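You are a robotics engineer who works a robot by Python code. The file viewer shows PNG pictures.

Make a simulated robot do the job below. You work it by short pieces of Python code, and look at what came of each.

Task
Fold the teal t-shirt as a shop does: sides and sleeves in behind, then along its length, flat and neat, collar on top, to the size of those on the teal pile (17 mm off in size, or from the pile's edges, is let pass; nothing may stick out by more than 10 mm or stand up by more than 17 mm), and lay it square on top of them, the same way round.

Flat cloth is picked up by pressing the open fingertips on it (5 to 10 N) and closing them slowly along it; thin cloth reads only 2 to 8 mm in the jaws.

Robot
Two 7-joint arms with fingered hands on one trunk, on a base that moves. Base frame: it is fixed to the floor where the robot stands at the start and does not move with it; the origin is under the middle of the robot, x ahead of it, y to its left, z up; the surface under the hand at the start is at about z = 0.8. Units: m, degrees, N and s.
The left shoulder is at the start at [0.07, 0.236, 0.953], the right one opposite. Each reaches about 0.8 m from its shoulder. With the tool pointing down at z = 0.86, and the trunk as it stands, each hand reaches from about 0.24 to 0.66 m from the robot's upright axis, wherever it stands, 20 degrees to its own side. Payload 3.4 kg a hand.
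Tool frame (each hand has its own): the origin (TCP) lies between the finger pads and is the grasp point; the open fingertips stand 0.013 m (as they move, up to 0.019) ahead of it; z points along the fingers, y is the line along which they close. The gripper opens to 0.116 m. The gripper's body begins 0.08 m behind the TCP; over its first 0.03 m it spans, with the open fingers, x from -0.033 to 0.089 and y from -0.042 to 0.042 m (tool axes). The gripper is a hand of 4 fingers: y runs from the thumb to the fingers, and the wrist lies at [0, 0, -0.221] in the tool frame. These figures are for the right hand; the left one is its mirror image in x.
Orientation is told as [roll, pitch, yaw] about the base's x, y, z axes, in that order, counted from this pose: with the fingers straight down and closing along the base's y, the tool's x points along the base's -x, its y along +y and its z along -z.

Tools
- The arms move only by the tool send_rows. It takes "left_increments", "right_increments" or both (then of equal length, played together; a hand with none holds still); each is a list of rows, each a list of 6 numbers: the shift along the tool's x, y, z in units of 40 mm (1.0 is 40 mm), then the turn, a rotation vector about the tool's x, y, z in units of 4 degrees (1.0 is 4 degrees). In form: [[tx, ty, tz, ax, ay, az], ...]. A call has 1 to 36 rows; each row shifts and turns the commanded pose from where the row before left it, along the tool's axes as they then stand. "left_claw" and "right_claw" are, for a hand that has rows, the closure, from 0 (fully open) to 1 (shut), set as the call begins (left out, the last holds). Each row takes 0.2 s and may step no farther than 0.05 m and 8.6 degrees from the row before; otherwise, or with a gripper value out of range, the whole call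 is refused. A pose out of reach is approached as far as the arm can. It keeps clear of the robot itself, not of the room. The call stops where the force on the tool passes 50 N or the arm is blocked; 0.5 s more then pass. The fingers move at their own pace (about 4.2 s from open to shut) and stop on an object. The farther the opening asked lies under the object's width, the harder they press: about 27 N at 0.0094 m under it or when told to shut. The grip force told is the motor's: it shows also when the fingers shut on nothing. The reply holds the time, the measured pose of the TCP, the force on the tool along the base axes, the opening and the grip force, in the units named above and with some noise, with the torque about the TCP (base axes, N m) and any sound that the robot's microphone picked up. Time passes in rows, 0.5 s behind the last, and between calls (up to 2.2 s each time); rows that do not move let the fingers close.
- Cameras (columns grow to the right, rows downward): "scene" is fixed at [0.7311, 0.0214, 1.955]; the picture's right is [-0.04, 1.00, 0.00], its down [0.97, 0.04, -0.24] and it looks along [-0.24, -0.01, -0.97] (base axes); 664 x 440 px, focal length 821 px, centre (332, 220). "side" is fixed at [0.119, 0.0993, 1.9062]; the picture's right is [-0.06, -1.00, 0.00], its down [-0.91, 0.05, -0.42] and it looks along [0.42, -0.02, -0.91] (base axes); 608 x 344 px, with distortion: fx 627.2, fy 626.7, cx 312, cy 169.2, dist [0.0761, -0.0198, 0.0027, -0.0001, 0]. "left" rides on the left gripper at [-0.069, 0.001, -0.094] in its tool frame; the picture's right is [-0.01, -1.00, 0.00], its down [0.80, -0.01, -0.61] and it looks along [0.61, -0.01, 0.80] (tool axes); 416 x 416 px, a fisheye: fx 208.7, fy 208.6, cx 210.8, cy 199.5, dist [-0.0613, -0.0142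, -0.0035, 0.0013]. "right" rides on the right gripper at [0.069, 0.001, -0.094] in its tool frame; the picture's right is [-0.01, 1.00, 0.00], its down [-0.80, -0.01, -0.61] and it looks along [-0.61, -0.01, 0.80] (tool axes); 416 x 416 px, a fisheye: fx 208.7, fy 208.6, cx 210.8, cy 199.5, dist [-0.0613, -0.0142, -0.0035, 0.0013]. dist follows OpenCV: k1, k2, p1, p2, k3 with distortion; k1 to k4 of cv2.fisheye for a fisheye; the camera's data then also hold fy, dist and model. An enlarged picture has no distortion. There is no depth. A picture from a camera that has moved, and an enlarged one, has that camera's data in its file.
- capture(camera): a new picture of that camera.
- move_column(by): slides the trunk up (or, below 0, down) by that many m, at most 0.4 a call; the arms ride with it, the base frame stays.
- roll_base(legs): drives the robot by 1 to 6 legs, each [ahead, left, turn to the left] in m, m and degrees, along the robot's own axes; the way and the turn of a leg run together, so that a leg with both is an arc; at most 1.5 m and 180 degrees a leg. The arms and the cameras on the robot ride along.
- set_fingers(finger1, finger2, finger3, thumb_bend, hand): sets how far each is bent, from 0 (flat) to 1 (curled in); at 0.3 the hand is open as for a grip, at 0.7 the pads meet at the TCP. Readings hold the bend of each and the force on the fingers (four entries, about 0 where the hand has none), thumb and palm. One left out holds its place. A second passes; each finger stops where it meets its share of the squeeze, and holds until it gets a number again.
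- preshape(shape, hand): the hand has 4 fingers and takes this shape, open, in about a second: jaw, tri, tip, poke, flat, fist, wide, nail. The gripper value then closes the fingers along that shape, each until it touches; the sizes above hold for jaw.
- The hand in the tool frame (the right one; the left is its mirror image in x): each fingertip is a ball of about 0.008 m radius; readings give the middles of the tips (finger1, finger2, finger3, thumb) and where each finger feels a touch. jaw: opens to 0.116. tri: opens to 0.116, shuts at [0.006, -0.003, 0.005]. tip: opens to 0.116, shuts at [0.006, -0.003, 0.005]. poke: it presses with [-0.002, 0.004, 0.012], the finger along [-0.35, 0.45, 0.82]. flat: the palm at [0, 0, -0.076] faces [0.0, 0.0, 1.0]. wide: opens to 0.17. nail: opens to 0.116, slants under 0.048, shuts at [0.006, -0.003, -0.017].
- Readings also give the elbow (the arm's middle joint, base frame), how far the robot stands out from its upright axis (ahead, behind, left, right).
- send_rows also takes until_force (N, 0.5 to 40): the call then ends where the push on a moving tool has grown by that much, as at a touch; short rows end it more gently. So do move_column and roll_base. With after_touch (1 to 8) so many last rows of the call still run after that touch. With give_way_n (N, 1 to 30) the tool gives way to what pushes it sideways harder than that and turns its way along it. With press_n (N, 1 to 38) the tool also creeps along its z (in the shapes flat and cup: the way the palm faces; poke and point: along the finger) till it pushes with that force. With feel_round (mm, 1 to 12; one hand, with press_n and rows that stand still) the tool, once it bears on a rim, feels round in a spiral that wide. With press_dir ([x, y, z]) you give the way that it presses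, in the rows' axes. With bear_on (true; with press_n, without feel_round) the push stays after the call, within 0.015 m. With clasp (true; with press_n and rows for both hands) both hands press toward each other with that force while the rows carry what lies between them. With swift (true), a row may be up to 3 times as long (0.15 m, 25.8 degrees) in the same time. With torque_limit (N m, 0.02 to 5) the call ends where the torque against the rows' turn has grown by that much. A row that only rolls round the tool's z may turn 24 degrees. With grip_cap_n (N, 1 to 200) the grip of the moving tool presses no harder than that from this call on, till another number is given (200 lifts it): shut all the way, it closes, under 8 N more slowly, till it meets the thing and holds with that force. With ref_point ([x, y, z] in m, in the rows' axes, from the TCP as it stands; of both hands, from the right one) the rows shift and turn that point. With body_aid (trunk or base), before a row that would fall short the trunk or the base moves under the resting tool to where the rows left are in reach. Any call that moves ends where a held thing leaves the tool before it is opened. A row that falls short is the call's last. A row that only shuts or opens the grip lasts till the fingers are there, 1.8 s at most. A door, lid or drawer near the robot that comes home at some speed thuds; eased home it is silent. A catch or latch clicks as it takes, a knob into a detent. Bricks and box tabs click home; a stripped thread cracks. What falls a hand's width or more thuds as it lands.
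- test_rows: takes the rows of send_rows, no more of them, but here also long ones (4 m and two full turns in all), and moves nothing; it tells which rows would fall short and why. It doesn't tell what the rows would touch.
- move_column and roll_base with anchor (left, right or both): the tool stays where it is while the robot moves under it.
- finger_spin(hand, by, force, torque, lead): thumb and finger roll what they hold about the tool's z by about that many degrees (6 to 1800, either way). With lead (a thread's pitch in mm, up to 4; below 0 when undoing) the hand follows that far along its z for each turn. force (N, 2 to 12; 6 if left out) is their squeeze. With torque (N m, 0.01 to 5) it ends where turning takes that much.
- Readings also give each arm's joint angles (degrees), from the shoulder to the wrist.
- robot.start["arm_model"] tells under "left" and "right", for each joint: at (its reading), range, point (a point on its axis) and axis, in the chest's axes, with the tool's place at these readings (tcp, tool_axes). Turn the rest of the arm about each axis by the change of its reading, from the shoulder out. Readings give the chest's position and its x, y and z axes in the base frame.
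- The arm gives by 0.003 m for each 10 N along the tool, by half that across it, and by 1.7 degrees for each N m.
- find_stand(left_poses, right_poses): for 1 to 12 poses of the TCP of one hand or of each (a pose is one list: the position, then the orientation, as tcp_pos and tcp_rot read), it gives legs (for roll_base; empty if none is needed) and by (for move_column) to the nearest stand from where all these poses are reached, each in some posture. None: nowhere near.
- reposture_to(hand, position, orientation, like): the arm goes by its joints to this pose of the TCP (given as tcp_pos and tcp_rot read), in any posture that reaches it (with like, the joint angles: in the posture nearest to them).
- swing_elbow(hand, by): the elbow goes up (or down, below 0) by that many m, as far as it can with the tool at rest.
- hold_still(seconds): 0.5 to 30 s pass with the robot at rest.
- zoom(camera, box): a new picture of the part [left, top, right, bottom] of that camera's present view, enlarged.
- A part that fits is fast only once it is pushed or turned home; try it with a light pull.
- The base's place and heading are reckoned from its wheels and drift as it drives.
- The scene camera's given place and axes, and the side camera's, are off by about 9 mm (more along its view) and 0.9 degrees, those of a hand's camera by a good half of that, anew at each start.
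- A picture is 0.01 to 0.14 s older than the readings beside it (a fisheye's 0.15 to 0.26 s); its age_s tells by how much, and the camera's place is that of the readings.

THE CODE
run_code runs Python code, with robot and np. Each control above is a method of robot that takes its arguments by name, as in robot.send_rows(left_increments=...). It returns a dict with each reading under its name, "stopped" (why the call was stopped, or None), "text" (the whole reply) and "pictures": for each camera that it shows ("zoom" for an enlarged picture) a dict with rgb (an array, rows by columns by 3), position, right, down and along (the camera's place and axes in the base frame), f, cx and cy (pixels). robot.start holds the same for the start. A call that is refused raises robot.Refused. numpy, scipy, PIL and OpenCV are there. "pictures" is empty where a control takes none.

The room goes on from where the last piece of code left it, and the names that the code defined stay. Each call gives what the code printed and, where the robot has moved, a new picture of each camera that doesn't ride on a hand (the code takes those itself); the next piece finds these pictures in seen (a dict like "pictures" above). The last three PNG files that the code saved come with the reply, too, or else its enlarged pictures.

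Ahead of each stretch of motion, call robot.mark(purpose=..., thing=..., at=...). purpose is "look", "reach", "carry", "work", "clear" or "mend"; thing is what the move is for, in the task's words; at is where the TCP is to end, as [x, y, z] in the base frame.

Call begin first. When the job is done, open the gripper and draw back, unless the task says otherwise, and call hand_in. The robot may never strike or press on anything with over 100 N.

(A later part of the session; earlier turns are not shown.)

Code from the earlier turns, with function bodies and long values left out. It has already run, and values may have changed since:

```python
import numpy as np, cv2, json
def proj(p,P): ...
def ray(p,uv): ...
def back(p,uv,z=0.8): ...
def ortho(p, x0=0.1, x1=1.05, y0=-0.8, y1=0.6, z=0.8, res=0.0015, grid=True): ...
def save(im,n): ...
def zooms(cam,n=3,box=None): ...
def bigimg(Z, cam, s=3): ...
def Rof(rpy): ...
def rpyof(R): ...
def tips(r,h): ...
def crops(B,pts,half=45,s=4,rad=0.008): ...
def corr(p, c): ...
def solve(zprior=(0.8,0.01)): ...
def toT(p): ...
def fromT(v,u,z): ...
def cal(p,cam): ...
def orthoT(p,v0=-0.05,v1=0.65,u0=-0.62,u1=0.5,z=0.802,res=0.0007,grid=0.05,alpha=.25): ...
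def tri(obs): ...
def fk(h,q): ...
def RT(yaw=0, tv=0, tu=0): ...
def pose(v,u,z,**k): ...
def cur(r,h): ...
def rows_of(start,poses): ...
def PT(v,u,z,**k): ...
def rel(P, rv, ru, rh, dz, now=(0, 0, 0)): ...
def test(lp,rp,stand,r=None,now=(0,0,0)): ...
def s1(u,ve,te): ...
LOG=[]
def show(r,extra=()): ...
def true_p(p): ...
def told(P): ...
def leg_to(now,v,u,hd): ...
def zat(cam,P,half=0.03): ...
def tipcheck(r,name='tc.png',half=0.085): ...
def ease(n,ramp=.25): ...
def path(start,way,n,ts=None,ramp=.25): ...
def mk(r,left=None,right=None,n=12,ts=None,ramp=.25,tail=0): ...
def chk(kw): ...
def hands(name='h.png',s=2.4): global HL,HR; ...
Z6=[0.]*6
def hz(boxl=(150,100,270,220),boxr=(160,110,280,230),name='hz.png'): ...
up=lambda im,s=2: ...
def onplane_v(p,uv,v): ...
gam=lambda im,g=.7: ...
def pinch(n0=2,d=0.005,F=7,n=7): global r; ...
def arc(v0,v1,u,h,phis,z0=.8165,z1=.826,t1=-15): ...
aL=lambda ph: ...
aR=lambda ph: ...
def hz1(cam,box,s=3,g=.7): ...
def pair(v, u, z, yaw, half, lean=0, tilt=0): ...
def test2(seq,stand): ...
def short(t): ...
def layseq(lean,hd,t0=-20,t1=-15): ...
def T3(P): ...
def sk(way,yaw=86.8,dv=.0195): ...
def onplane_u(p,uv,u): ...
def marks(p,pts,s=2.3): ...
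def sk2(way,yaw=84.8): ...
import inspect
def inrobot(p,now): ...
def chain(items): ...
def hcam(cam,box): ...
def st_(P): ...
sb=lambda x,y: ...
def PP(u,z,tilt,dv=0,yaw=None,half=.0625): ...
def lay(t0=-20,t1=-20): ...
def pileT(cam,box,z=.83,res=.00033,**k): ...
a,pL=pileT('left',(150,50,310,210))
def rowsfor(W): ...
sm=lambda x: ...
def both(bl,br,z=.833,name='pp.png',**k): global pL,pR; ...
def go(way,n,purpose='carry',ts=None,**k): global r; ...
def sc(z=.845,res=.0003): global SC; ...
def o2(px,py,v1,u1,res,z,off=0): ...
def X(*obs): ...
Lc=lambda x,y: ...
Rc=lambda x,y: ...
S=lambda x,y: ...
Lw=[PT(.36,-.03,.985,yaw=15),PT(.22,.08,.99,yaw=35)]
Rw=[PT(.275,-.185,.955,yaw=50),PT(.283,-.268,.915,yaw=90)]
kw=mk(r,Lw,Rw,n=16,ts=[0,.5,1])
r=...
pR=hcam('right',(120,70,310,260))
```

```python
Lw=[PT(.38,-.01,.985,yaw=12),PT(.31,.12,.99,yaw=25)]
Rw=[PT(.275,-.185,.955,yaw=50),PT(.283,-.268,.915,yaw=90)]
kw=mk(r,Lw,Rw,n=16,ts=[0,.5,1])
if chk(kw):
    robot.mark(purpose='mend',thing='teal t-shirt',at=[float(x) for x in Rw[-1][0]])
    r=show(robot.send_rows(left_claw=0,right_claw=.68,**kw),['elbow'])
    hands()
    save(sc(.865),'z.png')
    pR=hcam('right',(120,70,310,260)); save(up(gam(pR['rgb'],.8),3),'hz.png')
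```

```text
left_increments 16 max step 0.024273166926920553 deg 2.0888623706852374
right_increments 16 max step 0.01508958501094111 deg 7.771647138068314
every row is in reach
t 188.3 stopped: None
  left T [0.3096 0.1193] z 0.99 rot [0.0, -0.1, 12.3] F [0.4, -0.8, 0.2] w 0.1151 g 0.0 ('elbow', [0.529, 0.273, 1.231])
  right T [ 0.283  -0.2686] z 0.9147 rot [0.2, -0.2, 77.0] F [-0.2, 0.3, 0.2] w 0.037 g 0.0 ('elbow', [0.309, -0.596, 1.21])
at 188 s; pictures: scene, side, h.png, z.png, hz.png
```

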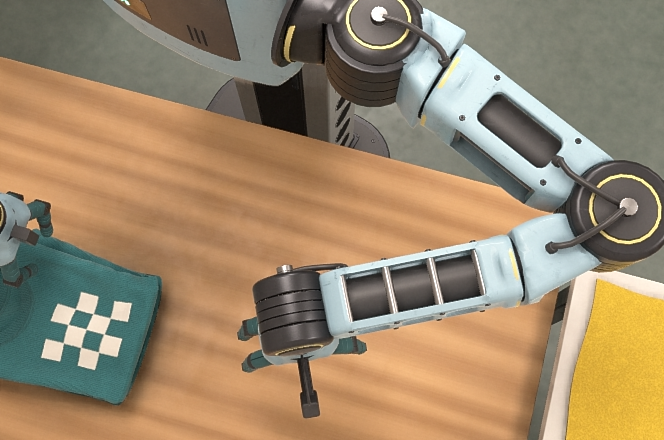

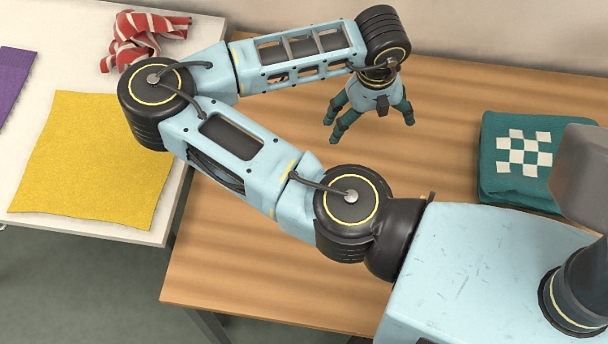

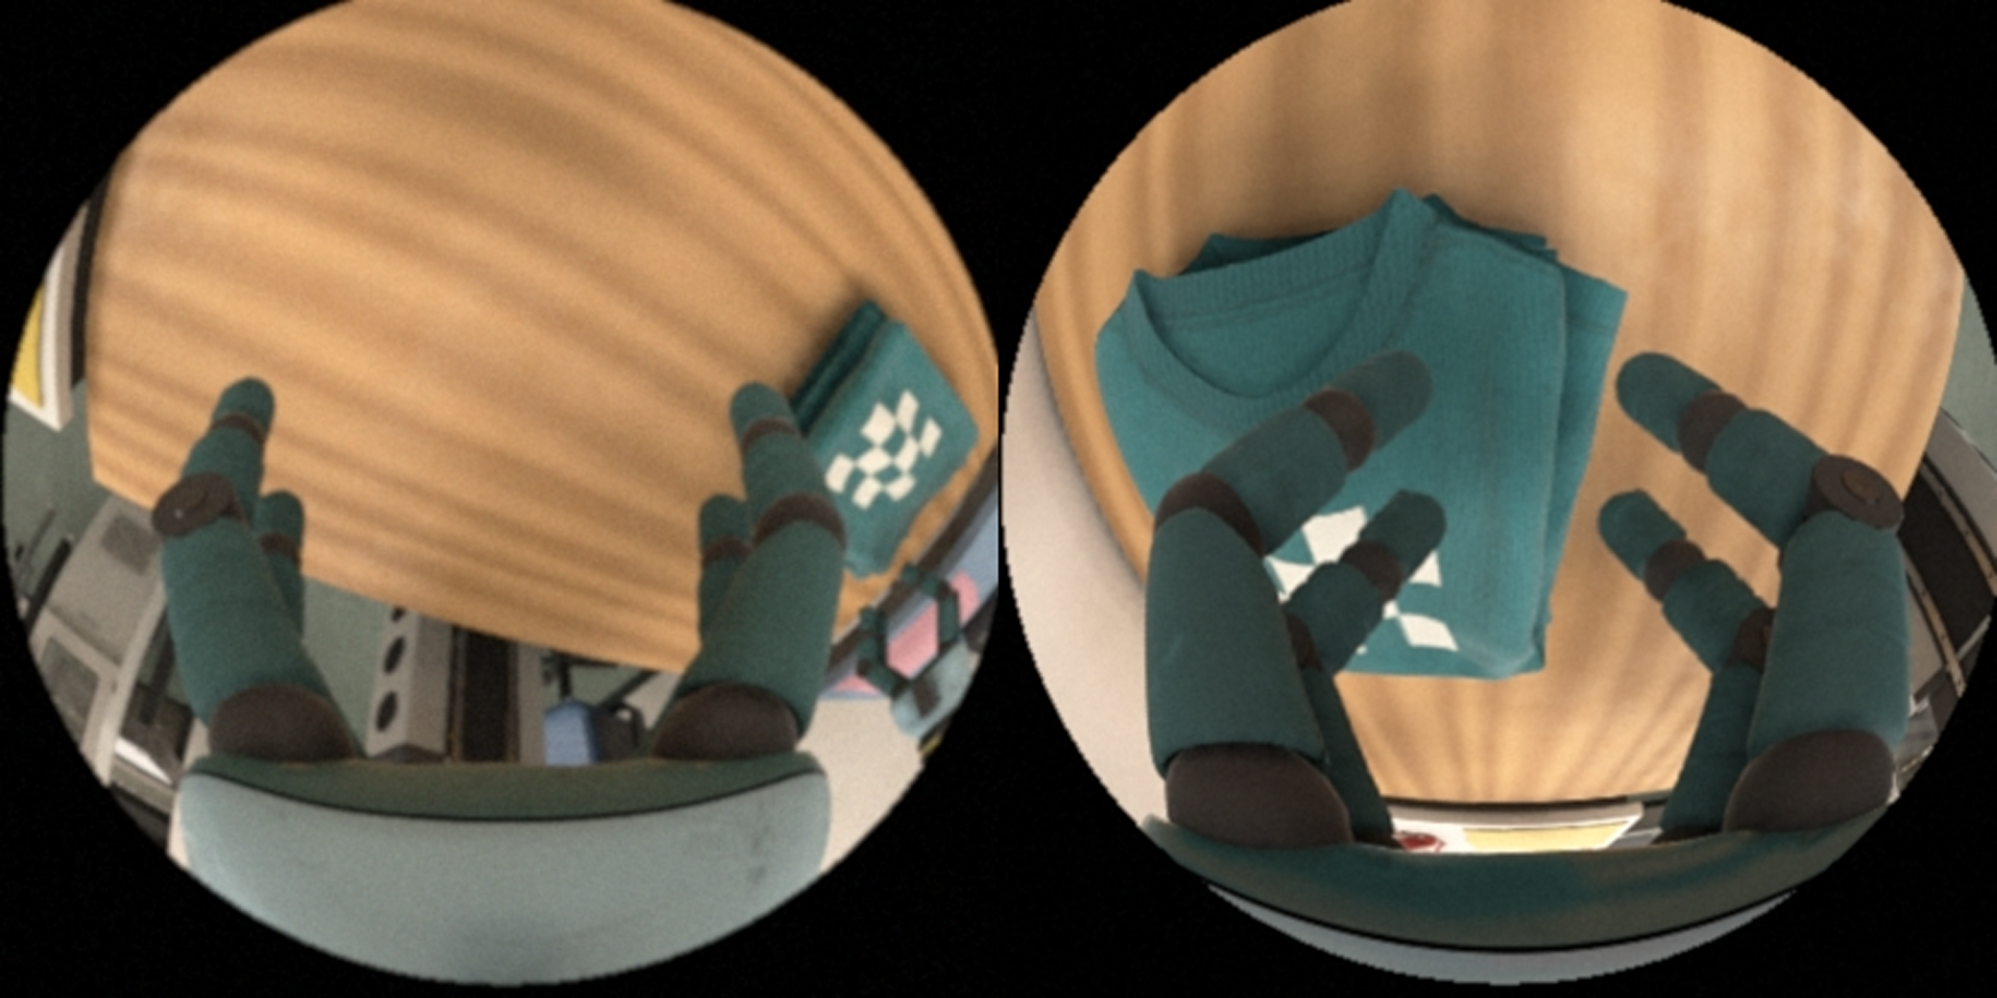

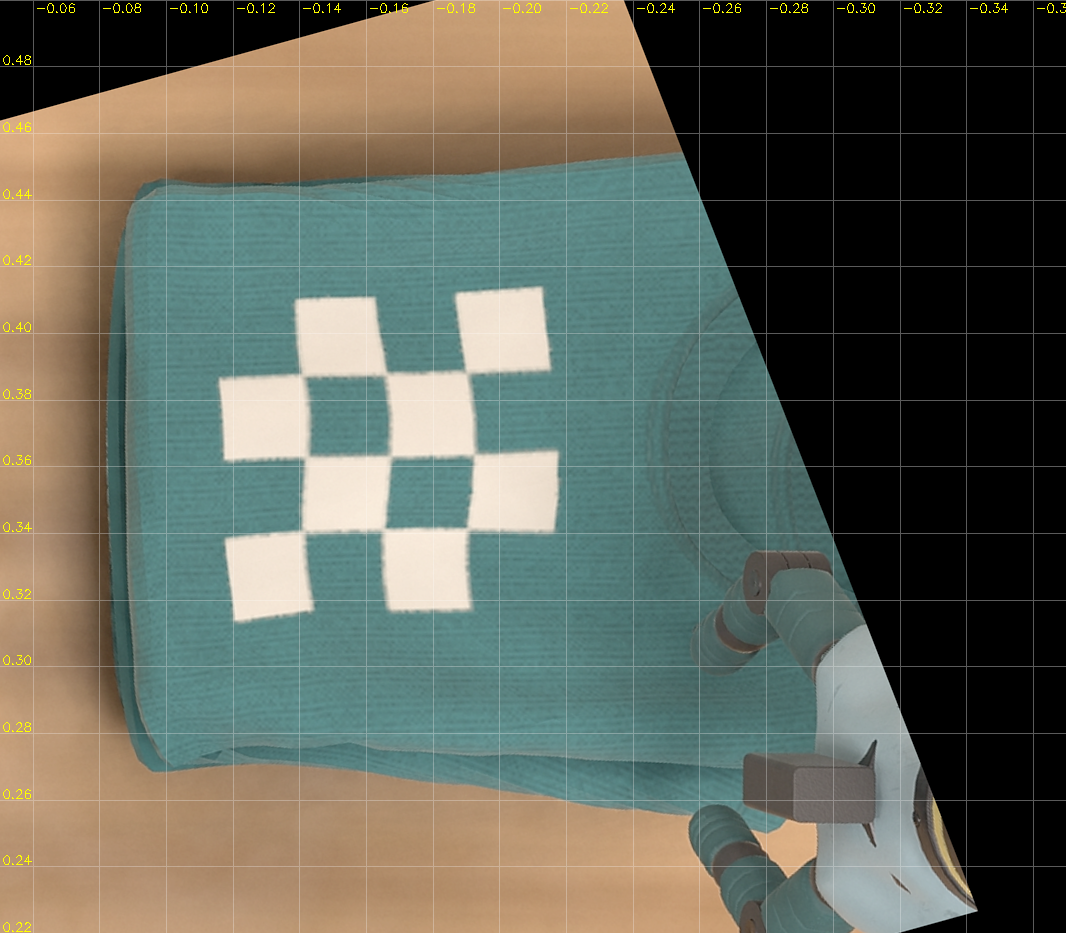

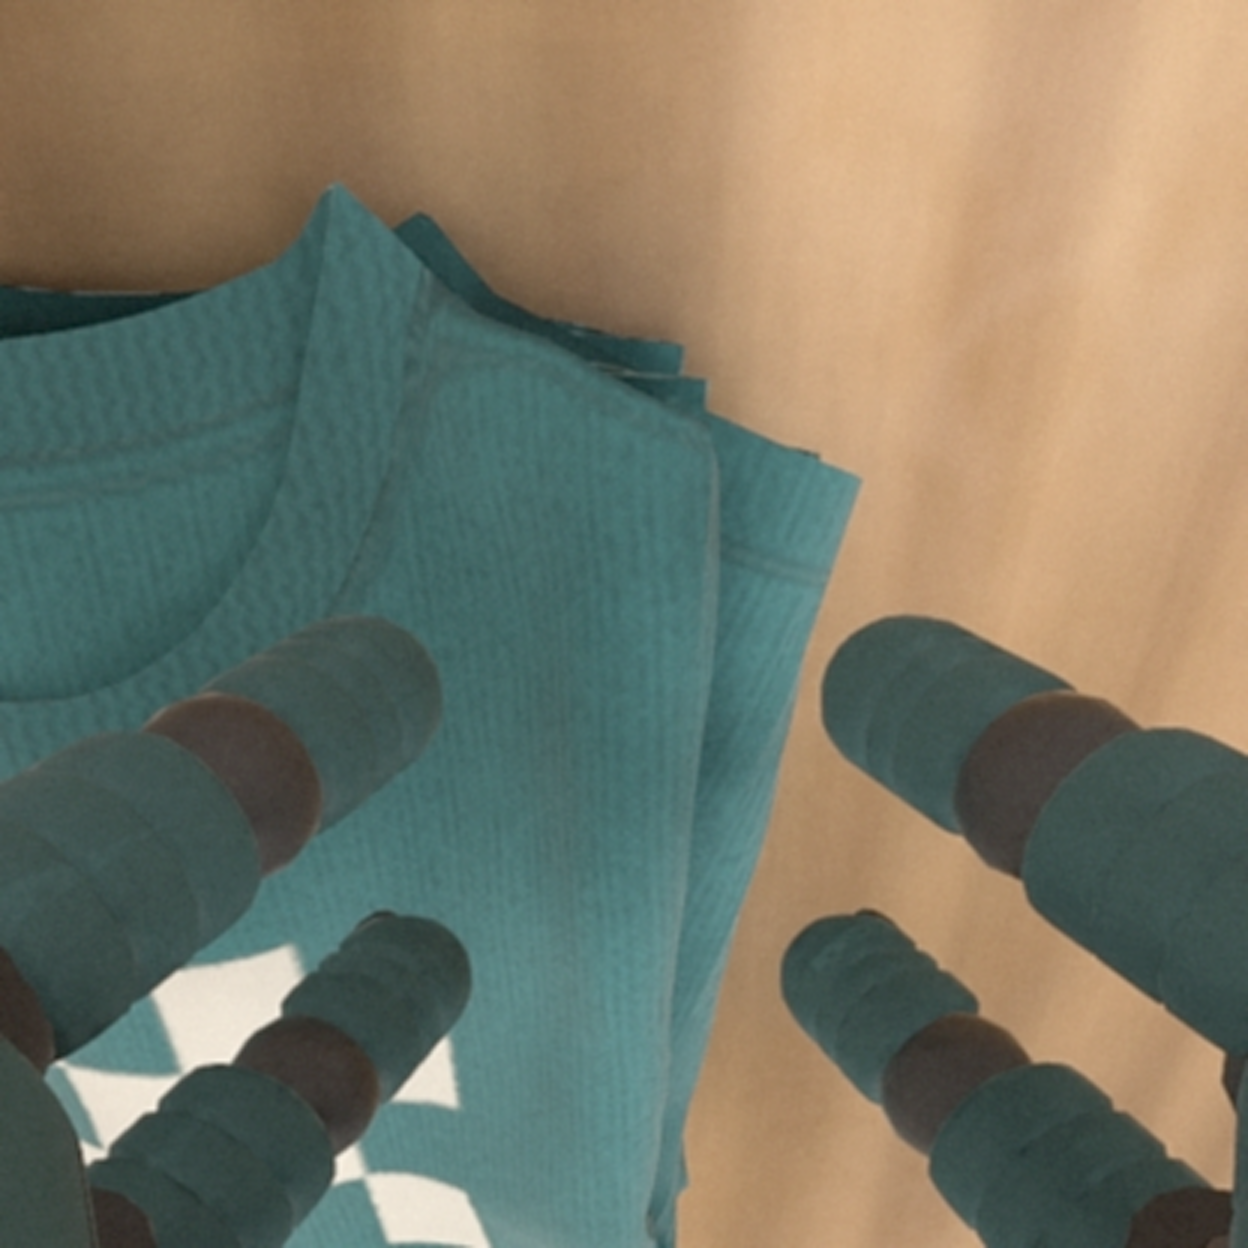

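```python
pR0=pR
a,pR=pileT('right',(20,60,290,300),z=.868,res=.00025,v0=.23,v1=.48,u0=-.35,u1=-.17)
b,pR2=pileT('right',(150,60,290,200),z=.868,res=.00025,v0=.23,v1=.48,u0=-.35,u1=-.17)
save(np.hstack([a,b]),'pp.png')
pL=hcam('left',(315,115,416,250)); im=up(gam(pL['rgb'],.7),2.6)
sd=zat('side',fromT(.35,-.17,.85),.125)
o=np.zeros((1100,2000,3),np.uint8); o[:im.shape[0],:im.shape[1]]=im; s2=up(gam(sd['rgb'],.7),3)[:,300:1400]; o[:s2.shape[0],900:900+s2.shape[1]]=s2
save(o,'hz.png')
```

```text
at 188 s; pictures: pp.png, hz.png
```

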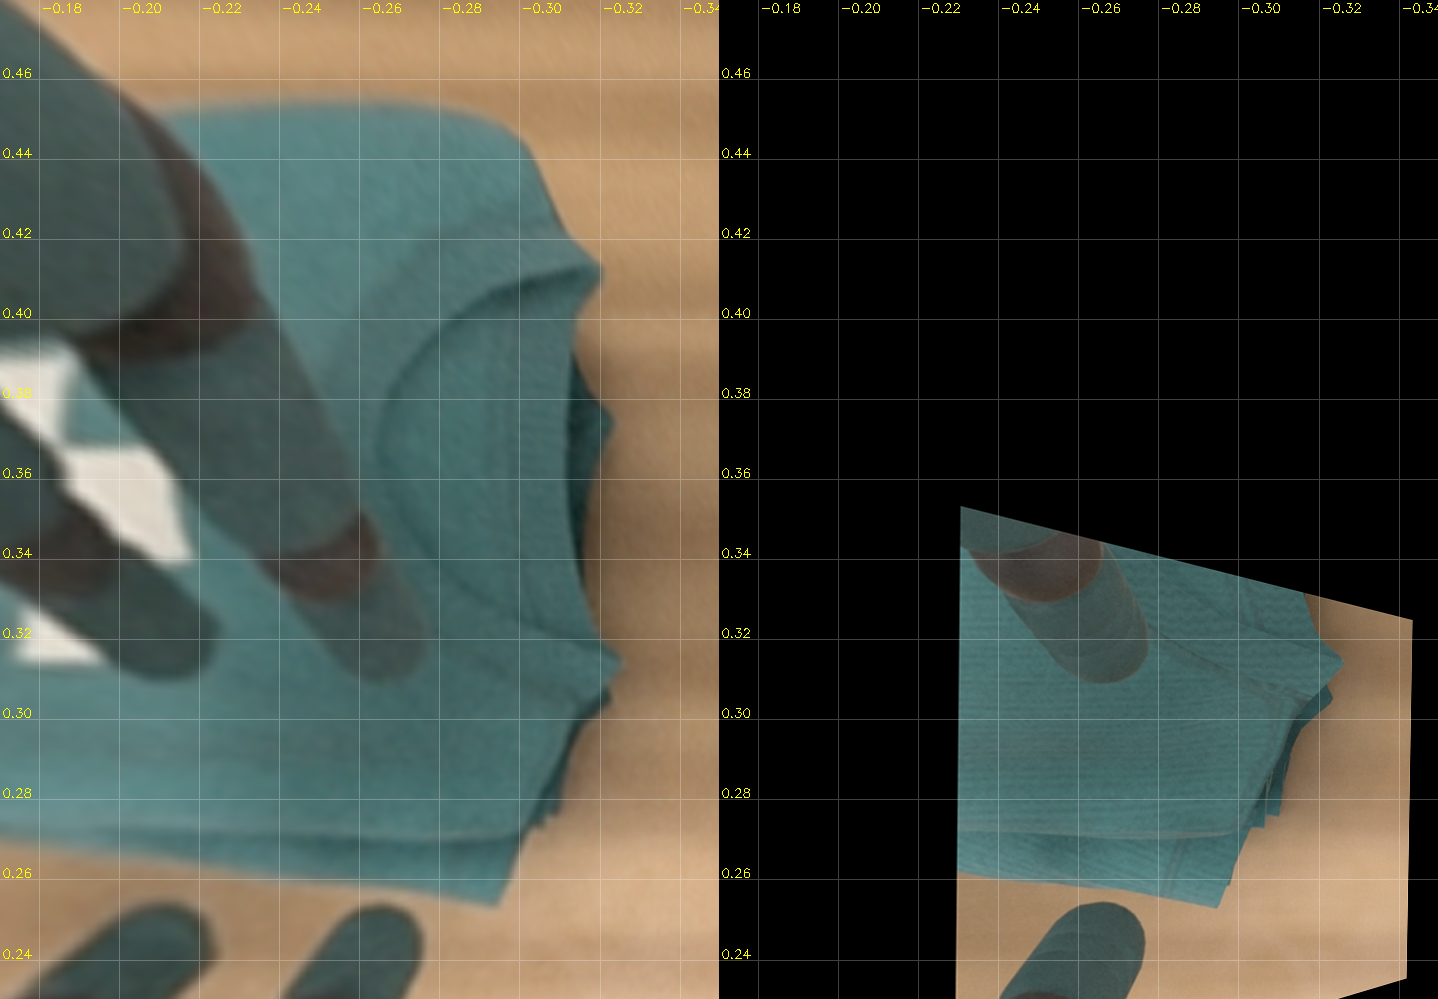

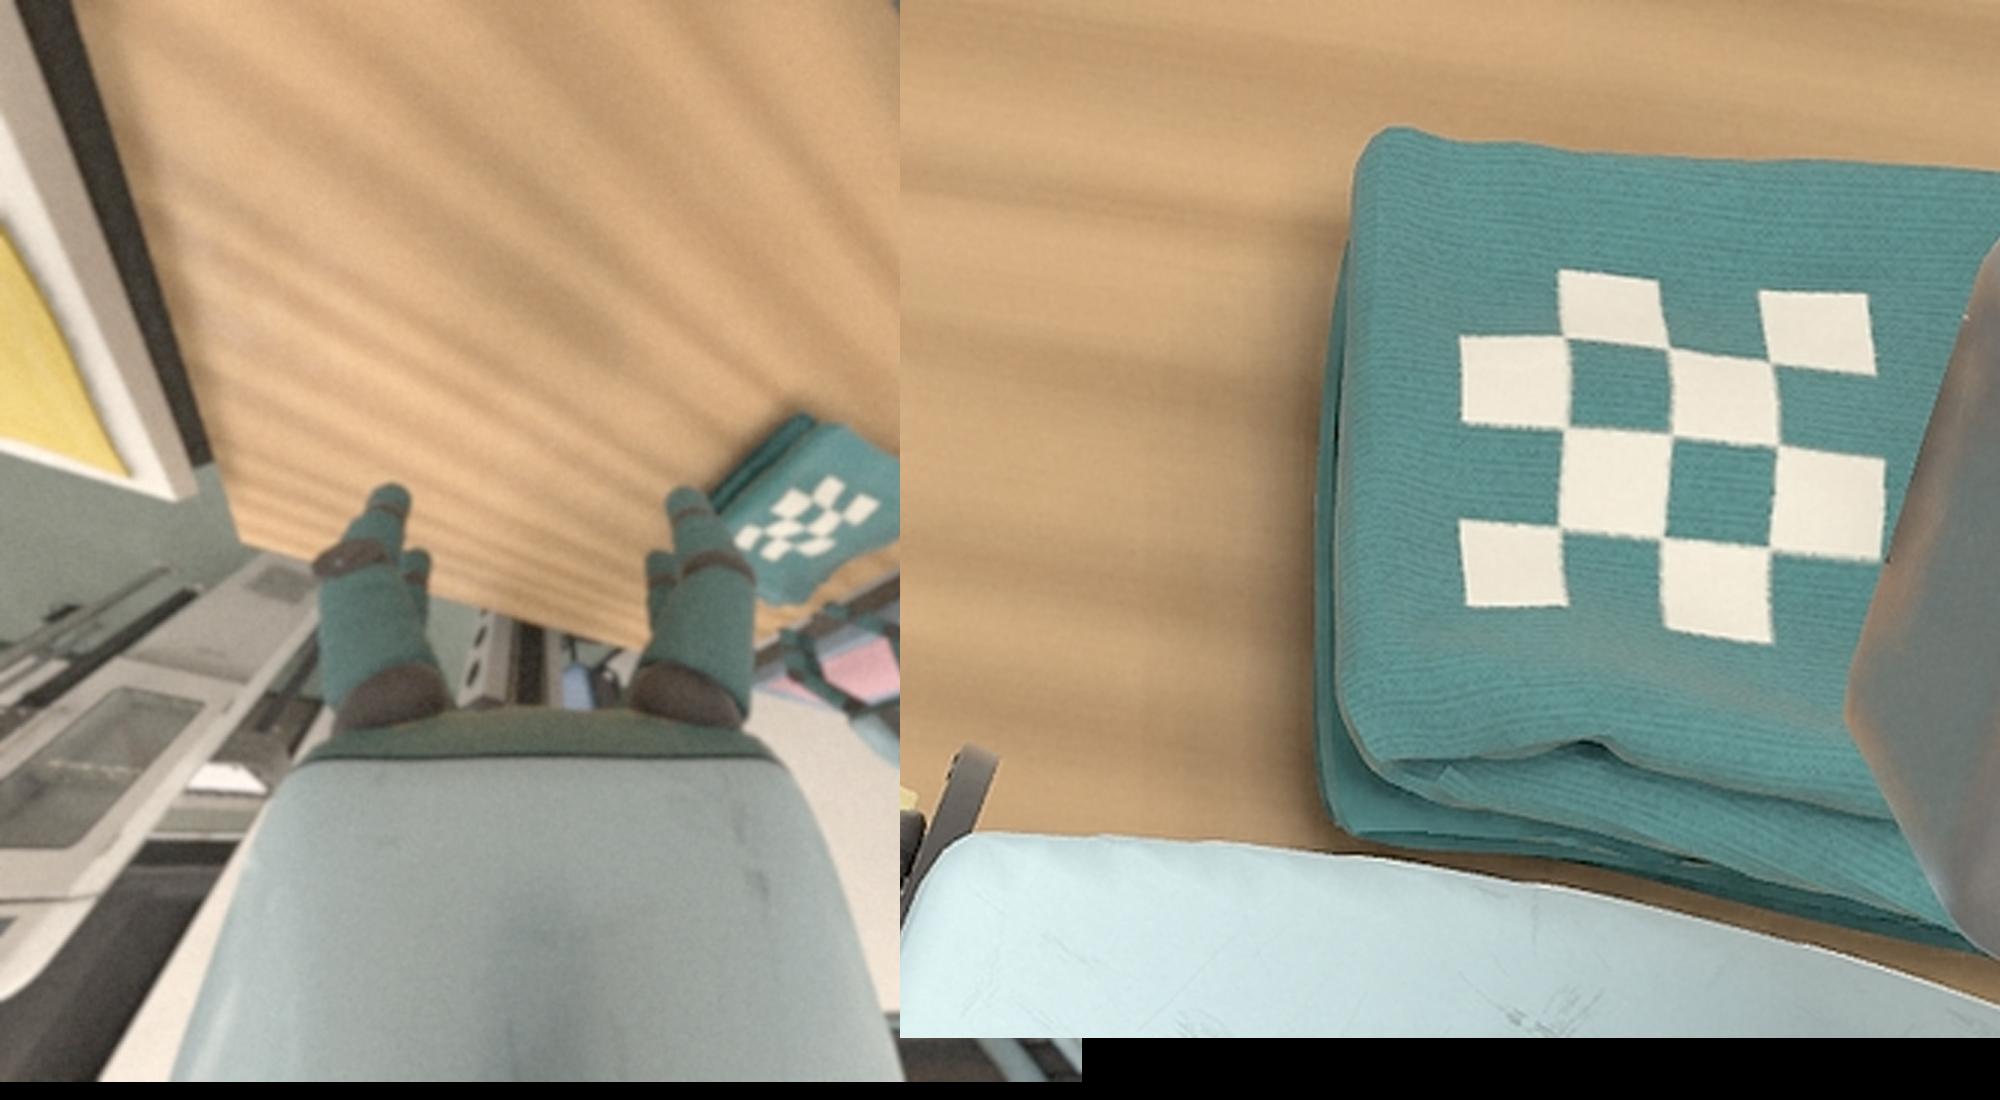

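```python
def RR(way,n,purpose='mend',pre=0,tail=0,ts=None,**k):
    global r
    W=[PT(v,u,z,yaw=90,tv=t) for v,u,z,t in way]
    kw=mk(r,None,W,n=n,ts=ts,tail=tail); kw={a:[Z6]*pre+b for a,b in kw.items()}
    if chk(kw):
        robot.mark(purpose=purpose,thing='teal t-shirt',at=[float(x) for x in W[-1][0]])
        r=robot.send_rows(**kw,**k); LOG.append(r)
        print(r['t'],r['stopped'],T3(true_p(r['right_tcp_pos'])),r['right_contact_force'],r['right_width'],r['right_finger forces'])
def look(z=.86):
    global pR
    pR=hcam('right',(130,80,310,260)); a=up(gam(pR['rgb'],.8),2.4)
    s=cal(robot.zoom(camera='scene',box=[0,210,110,300])['pictures']['zoom'],'scene')
    b=gam(orthoT(s,v0=.225,v1=.345,u0=-.32,u1=-.2,z=z,res=.00012,grid=.01),.75)
    o=np.zeros((1000,2000,3),np.uint8); o[:a.shape[0],:a.shape[1]]=a[:1000,:1000]; o[:b.shape[0],1000:1000+b.shape[1]]=b[:1000,:1000]; save(o,'hz.png')
RR([(.2845,-.268,.869,0)],6)
look()
```

```text
right_increments 6 max step 0.009474307289448054 deg 0.06876941261101482
every row is in reach
190.0 None [ 0.2839 -0.2678  0.8692] [-0.4, -0.2, 0.2] 0.037 [0.0, 0.0, 0.0, 0.0, 0.1, 0.0]
at 190 s; pictures: scene, side, hz.png
```

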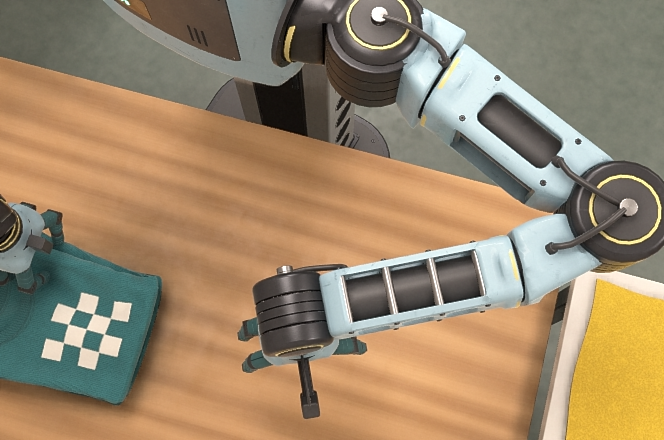

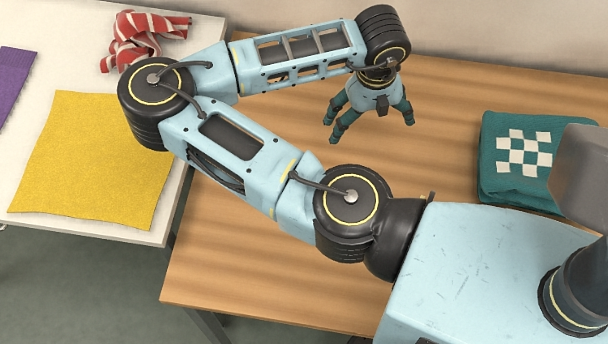

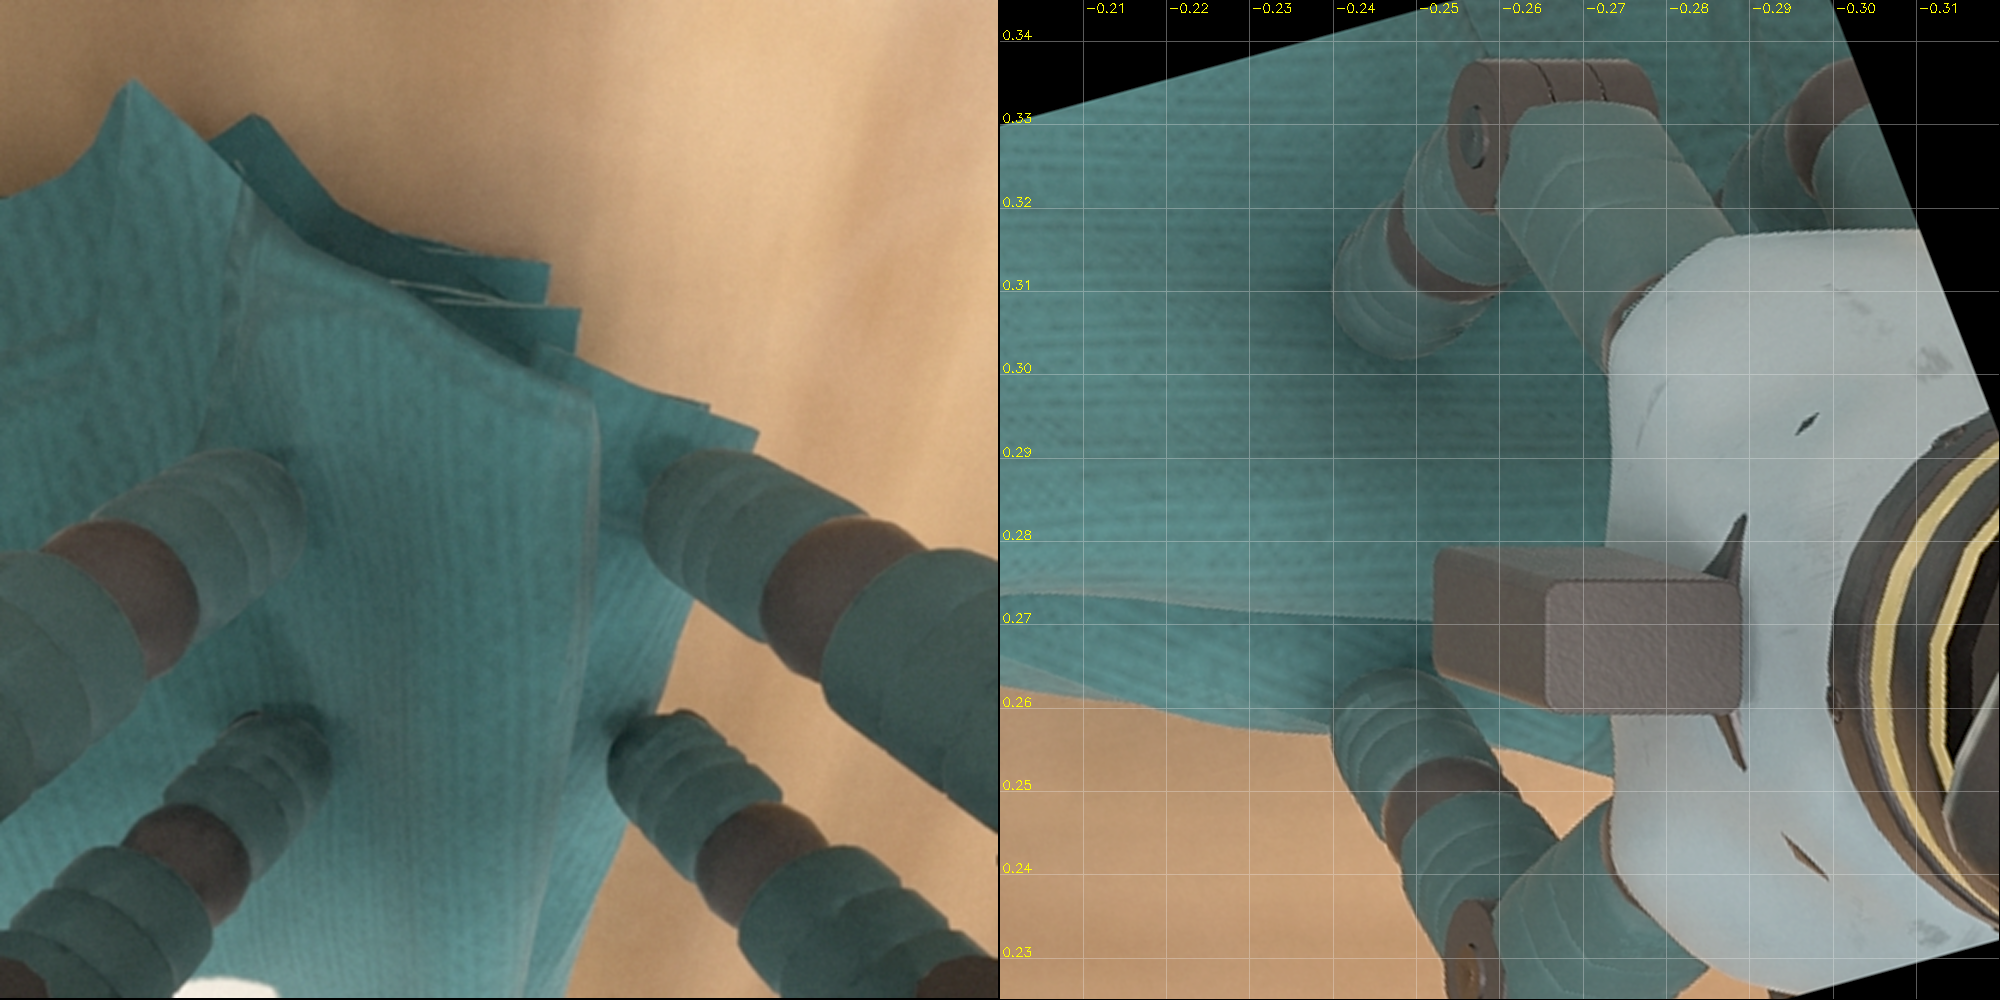

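```python
RR([(.287,-.268,.8685,0)],6,tail=2,right_claw=1)
look()
```

```text
right_increments 8 max step 0.0006542397571873563 deg 0.09412708245292317
every row is in reach
193.6 None [ 0.2872 -0.2676  0.8688] [-0.5, 0.4, 0.8] 0.0 [0.1, 0.1, 0.1, 0.1, 0.0, 0.0]
at 194 s; pictures: scene, side, hz.png
```

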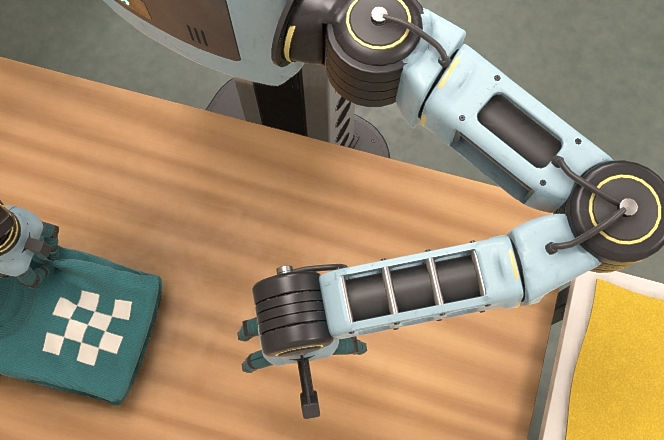

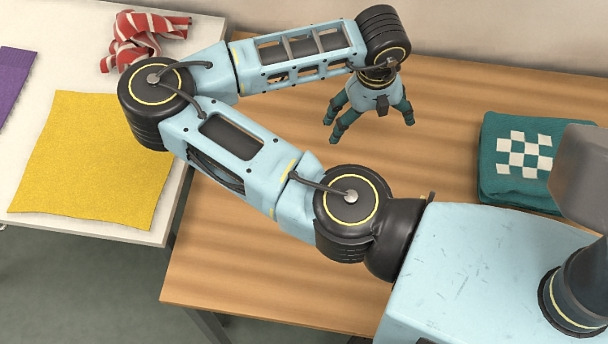

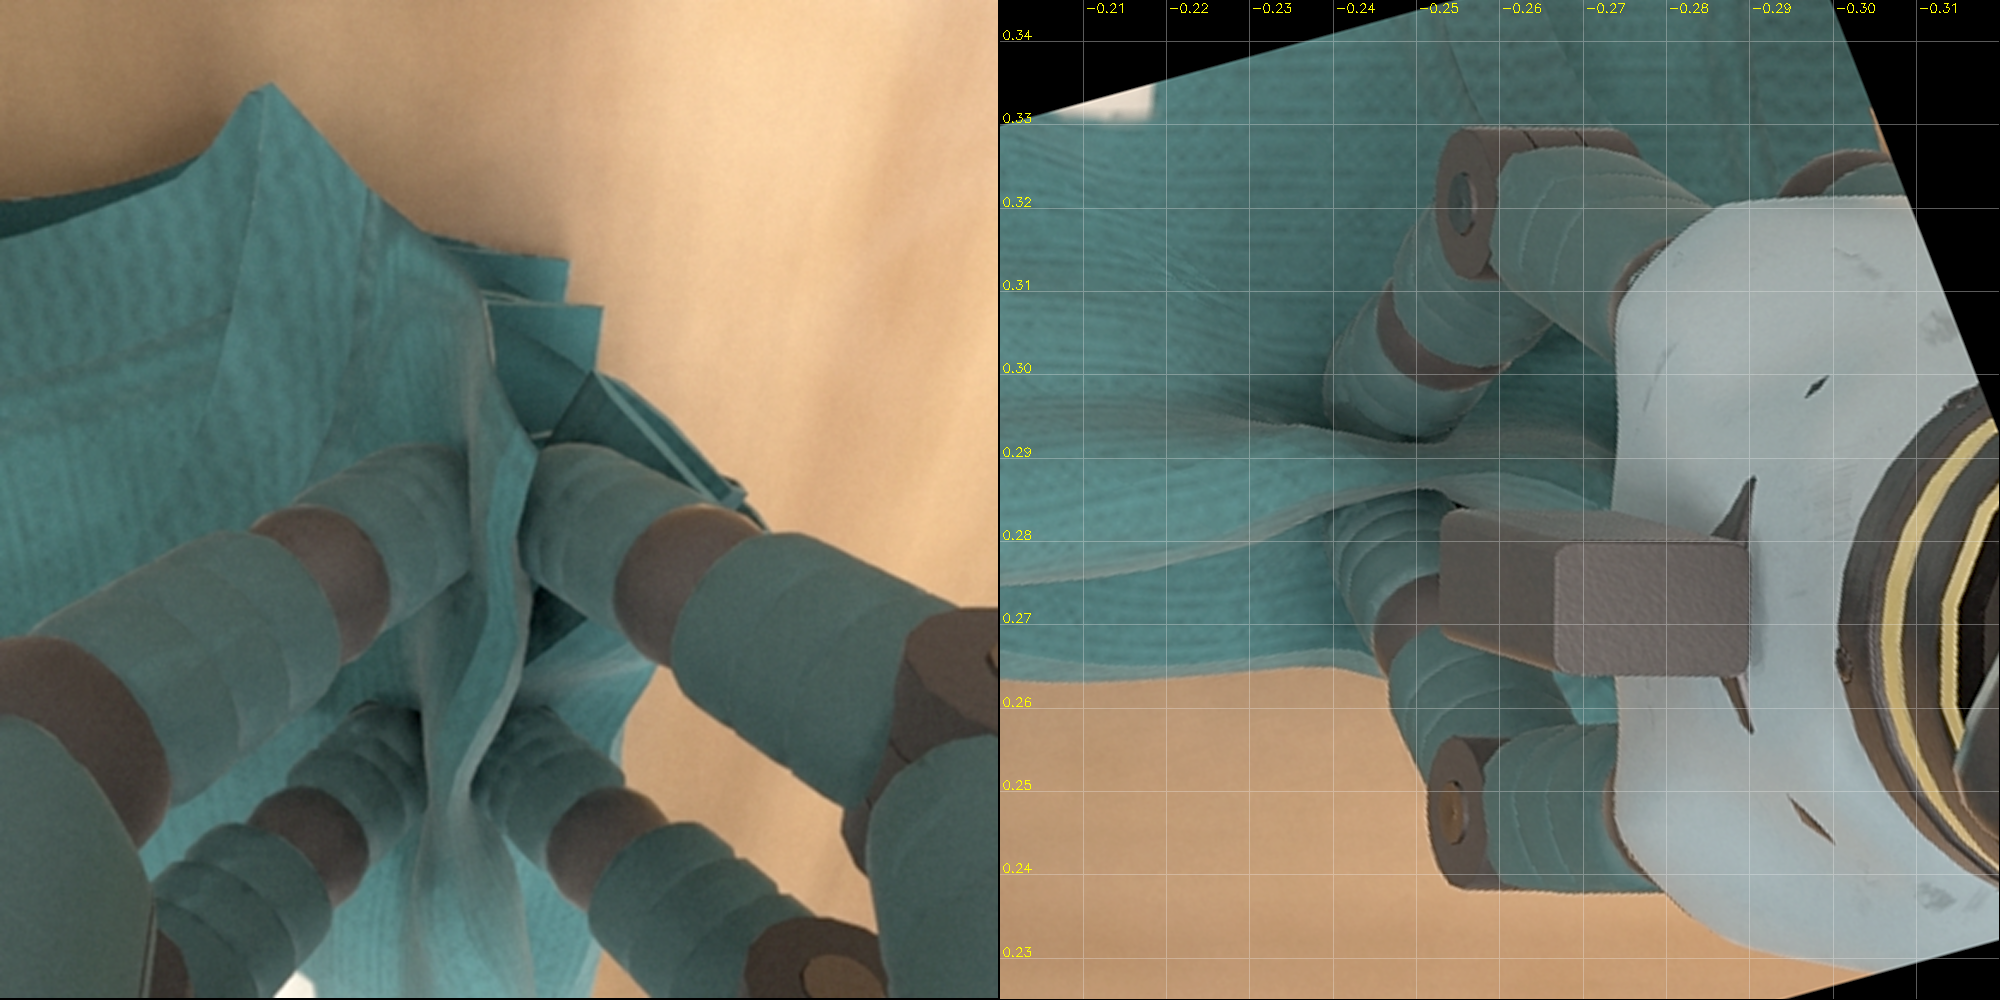

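```python
p=hcam('right',(195,125,285,235)); a=up(gam(p['rgb'],.65),2.6)
save(a,'hz.png')
save(sc(.862),'z.png')
```

```text
at 194 s; pictures: hz.png, z.png
```

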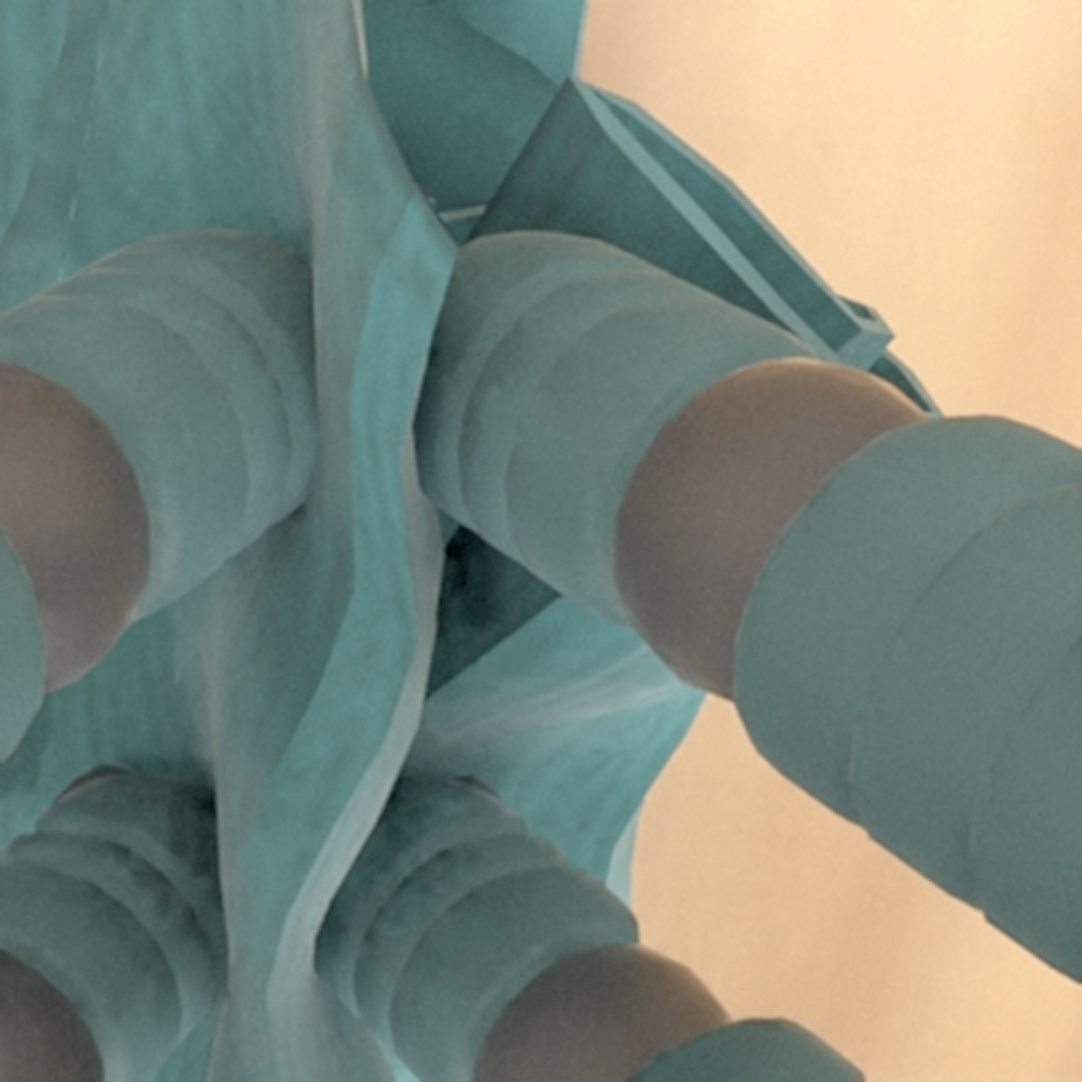

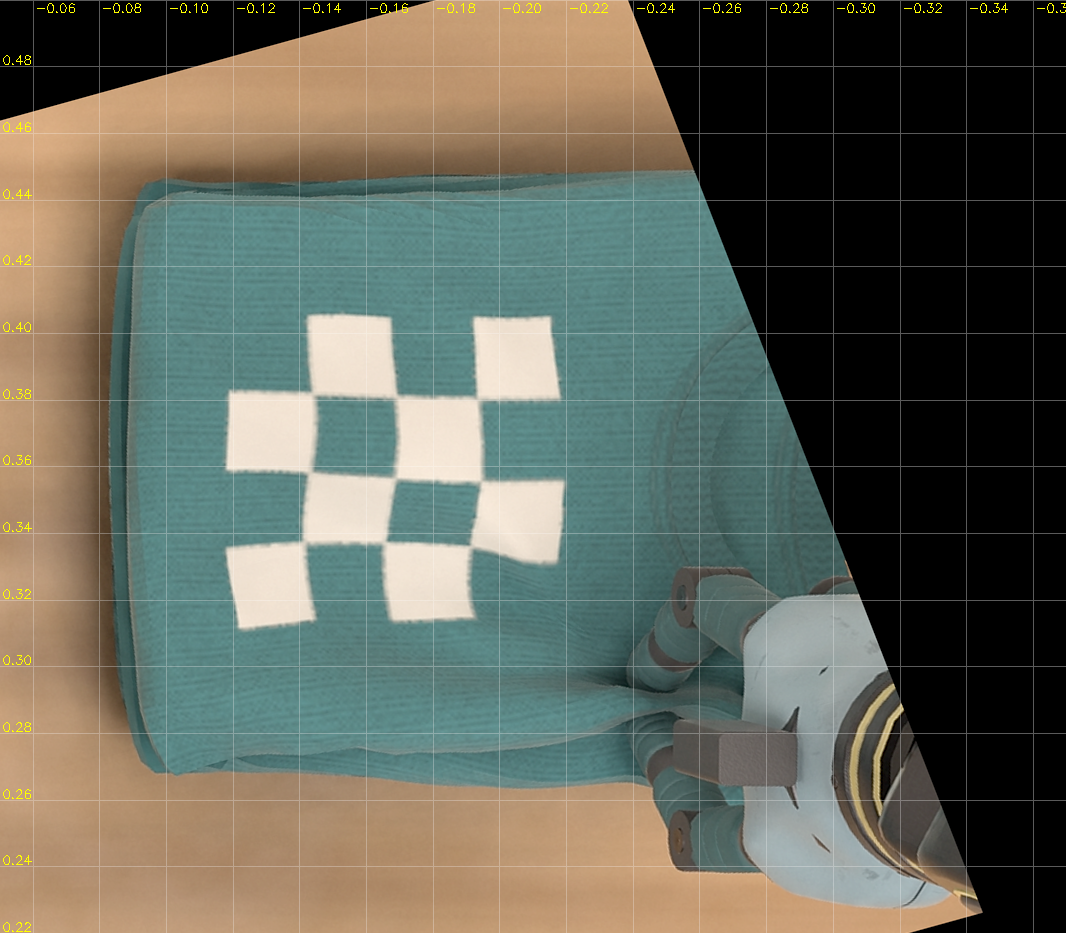

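```python
for nm,q in [('flap corner',(575,80)),('end outer',(890,330)),('apex end',(940,412)),('apex mid',(705,695)),('apex at tip',(635,850)),('seam',(460,250)),('ridge',(430,700))]:
    print(nm,[T3(back(p,[(q[0]/2.6,q[1]/2.6)],z)[0]) for z in(.848,.86)])
print(T3(p['position']),[T3(x) for x in true_p(tips(r,'right'))])
pl=hcam('left',(350,215,400,265)); save(up(gam(pl['rgb'],.7),2.5),'z.png')
```

```text
flap corner [array([ 0.2727, -0.2962,  0.848 ]), array([ 0.2746, -0.3   ,  0.86  ])]
end outer [array([ 0.252 , -0.2807,  0.848 ]), array([ 0.2563, -0.2863,  0.86  ])]
apex end [array([ 0.2478, -0.2751,  0.848 ]), array([ 0.2525, -0.2813,  0.86  ])]
apex mid [array([ 0.2597, -0.2532,  0.848 ]), array([ 0.2631, -0.2618,  0.86  ])]
apex at tip [array([ 0.263 , -0.2388,  0.848 ]), array([ 0.266 , -0.2491,  0.86  ])]
seam [array([ 0.2787, -0.2862,  0.848 ]), array([ 0.2799, -0.2911,  0.86  ])]
ridge [array([ 0.279 , -0.2529,  0.848 ]), array([ 0.2802, -0.2616,  0.86  ])]
[ 0.2898 -0.3305  0.9548] [array([ 0.2769, -0.2867,  0.8628]), array([ 0.2818, -0.2492,  0.8631]), array([ 0.2984, -0.249 ,  0.8622]), array([ 0.2926, -0.2862,  0.8629])]
at 194 s; pictures: z.png
```

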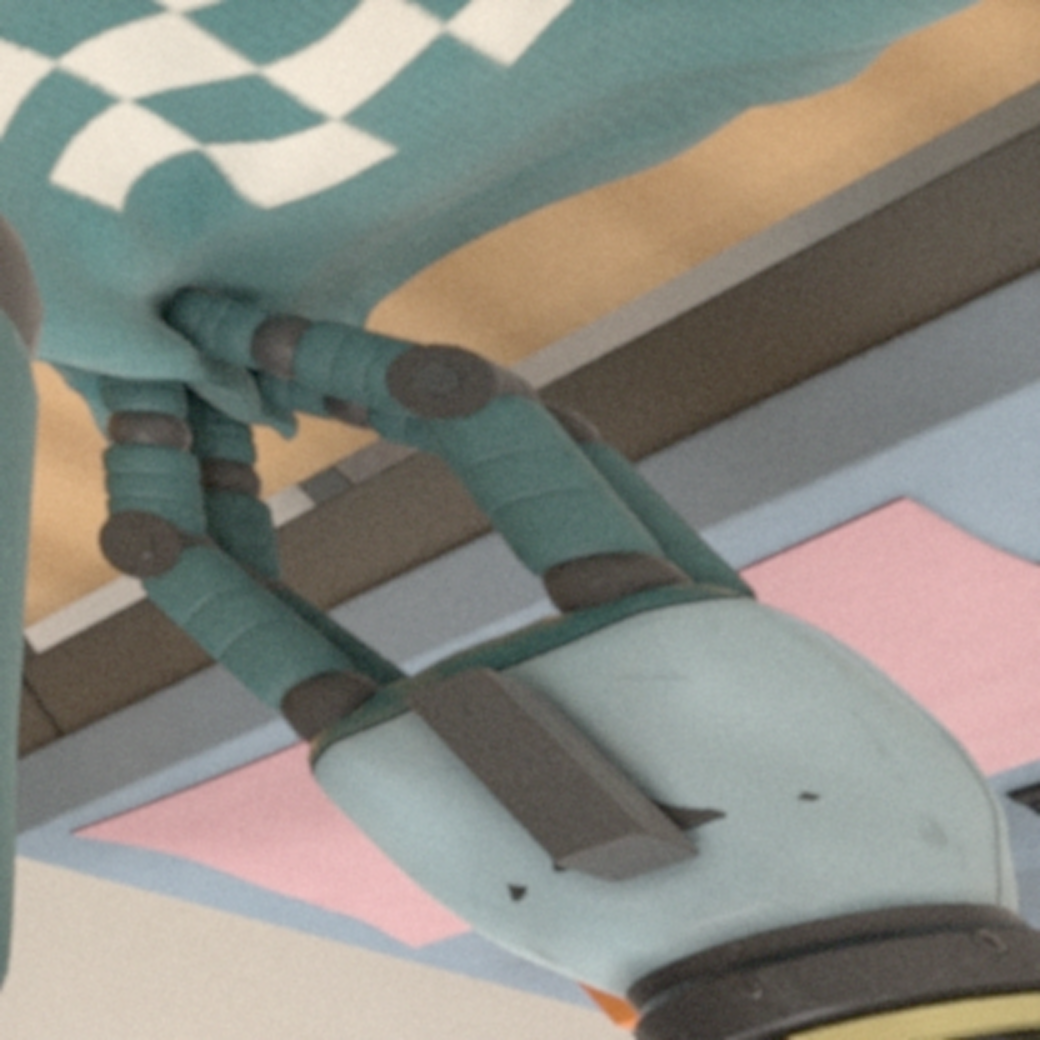

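```python
pf=hcam('right',(180,120,400,340)); save(up(gam(pf['rgb'],.7),2.5),'hz.png')
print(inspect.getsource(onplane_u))
for nm,q in [('tip',(575,505)),('joint',(690,583))]:
    print(nm,T3(onplane_u(pR,(q[0]/2.4,q[1]/2.4),-.2867)) if True else '')
for t in(-20,-30,-40,-50):
    kw=mk(r,None,[PT(.287,-.268,.866,yaw=90,tv=t),PT(.32,-.268,.866,yaw=90,tv=t)],n=12,ts=[0,.7,1]); print(t,short(robot.test_rows(**kw)['text']))
print(r['right_bend'],r['right_joint angles'])
```

```text
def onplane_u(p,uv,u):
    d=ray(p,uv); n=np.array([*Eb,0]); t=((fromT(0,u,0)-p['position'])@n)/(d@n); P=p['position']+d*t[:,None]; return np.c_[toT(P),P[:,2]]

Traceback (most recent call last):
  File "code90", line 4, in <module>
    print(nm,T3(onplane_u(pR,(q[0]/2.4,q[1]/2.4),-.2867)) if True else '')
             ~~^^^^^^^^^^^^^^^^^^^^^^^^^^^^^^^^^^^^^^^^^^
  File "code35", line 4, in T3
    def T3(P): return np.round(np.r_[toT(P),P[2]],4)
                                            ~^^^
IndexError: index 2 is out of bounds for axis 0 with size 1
at 194 s; pictures: hz.png
```

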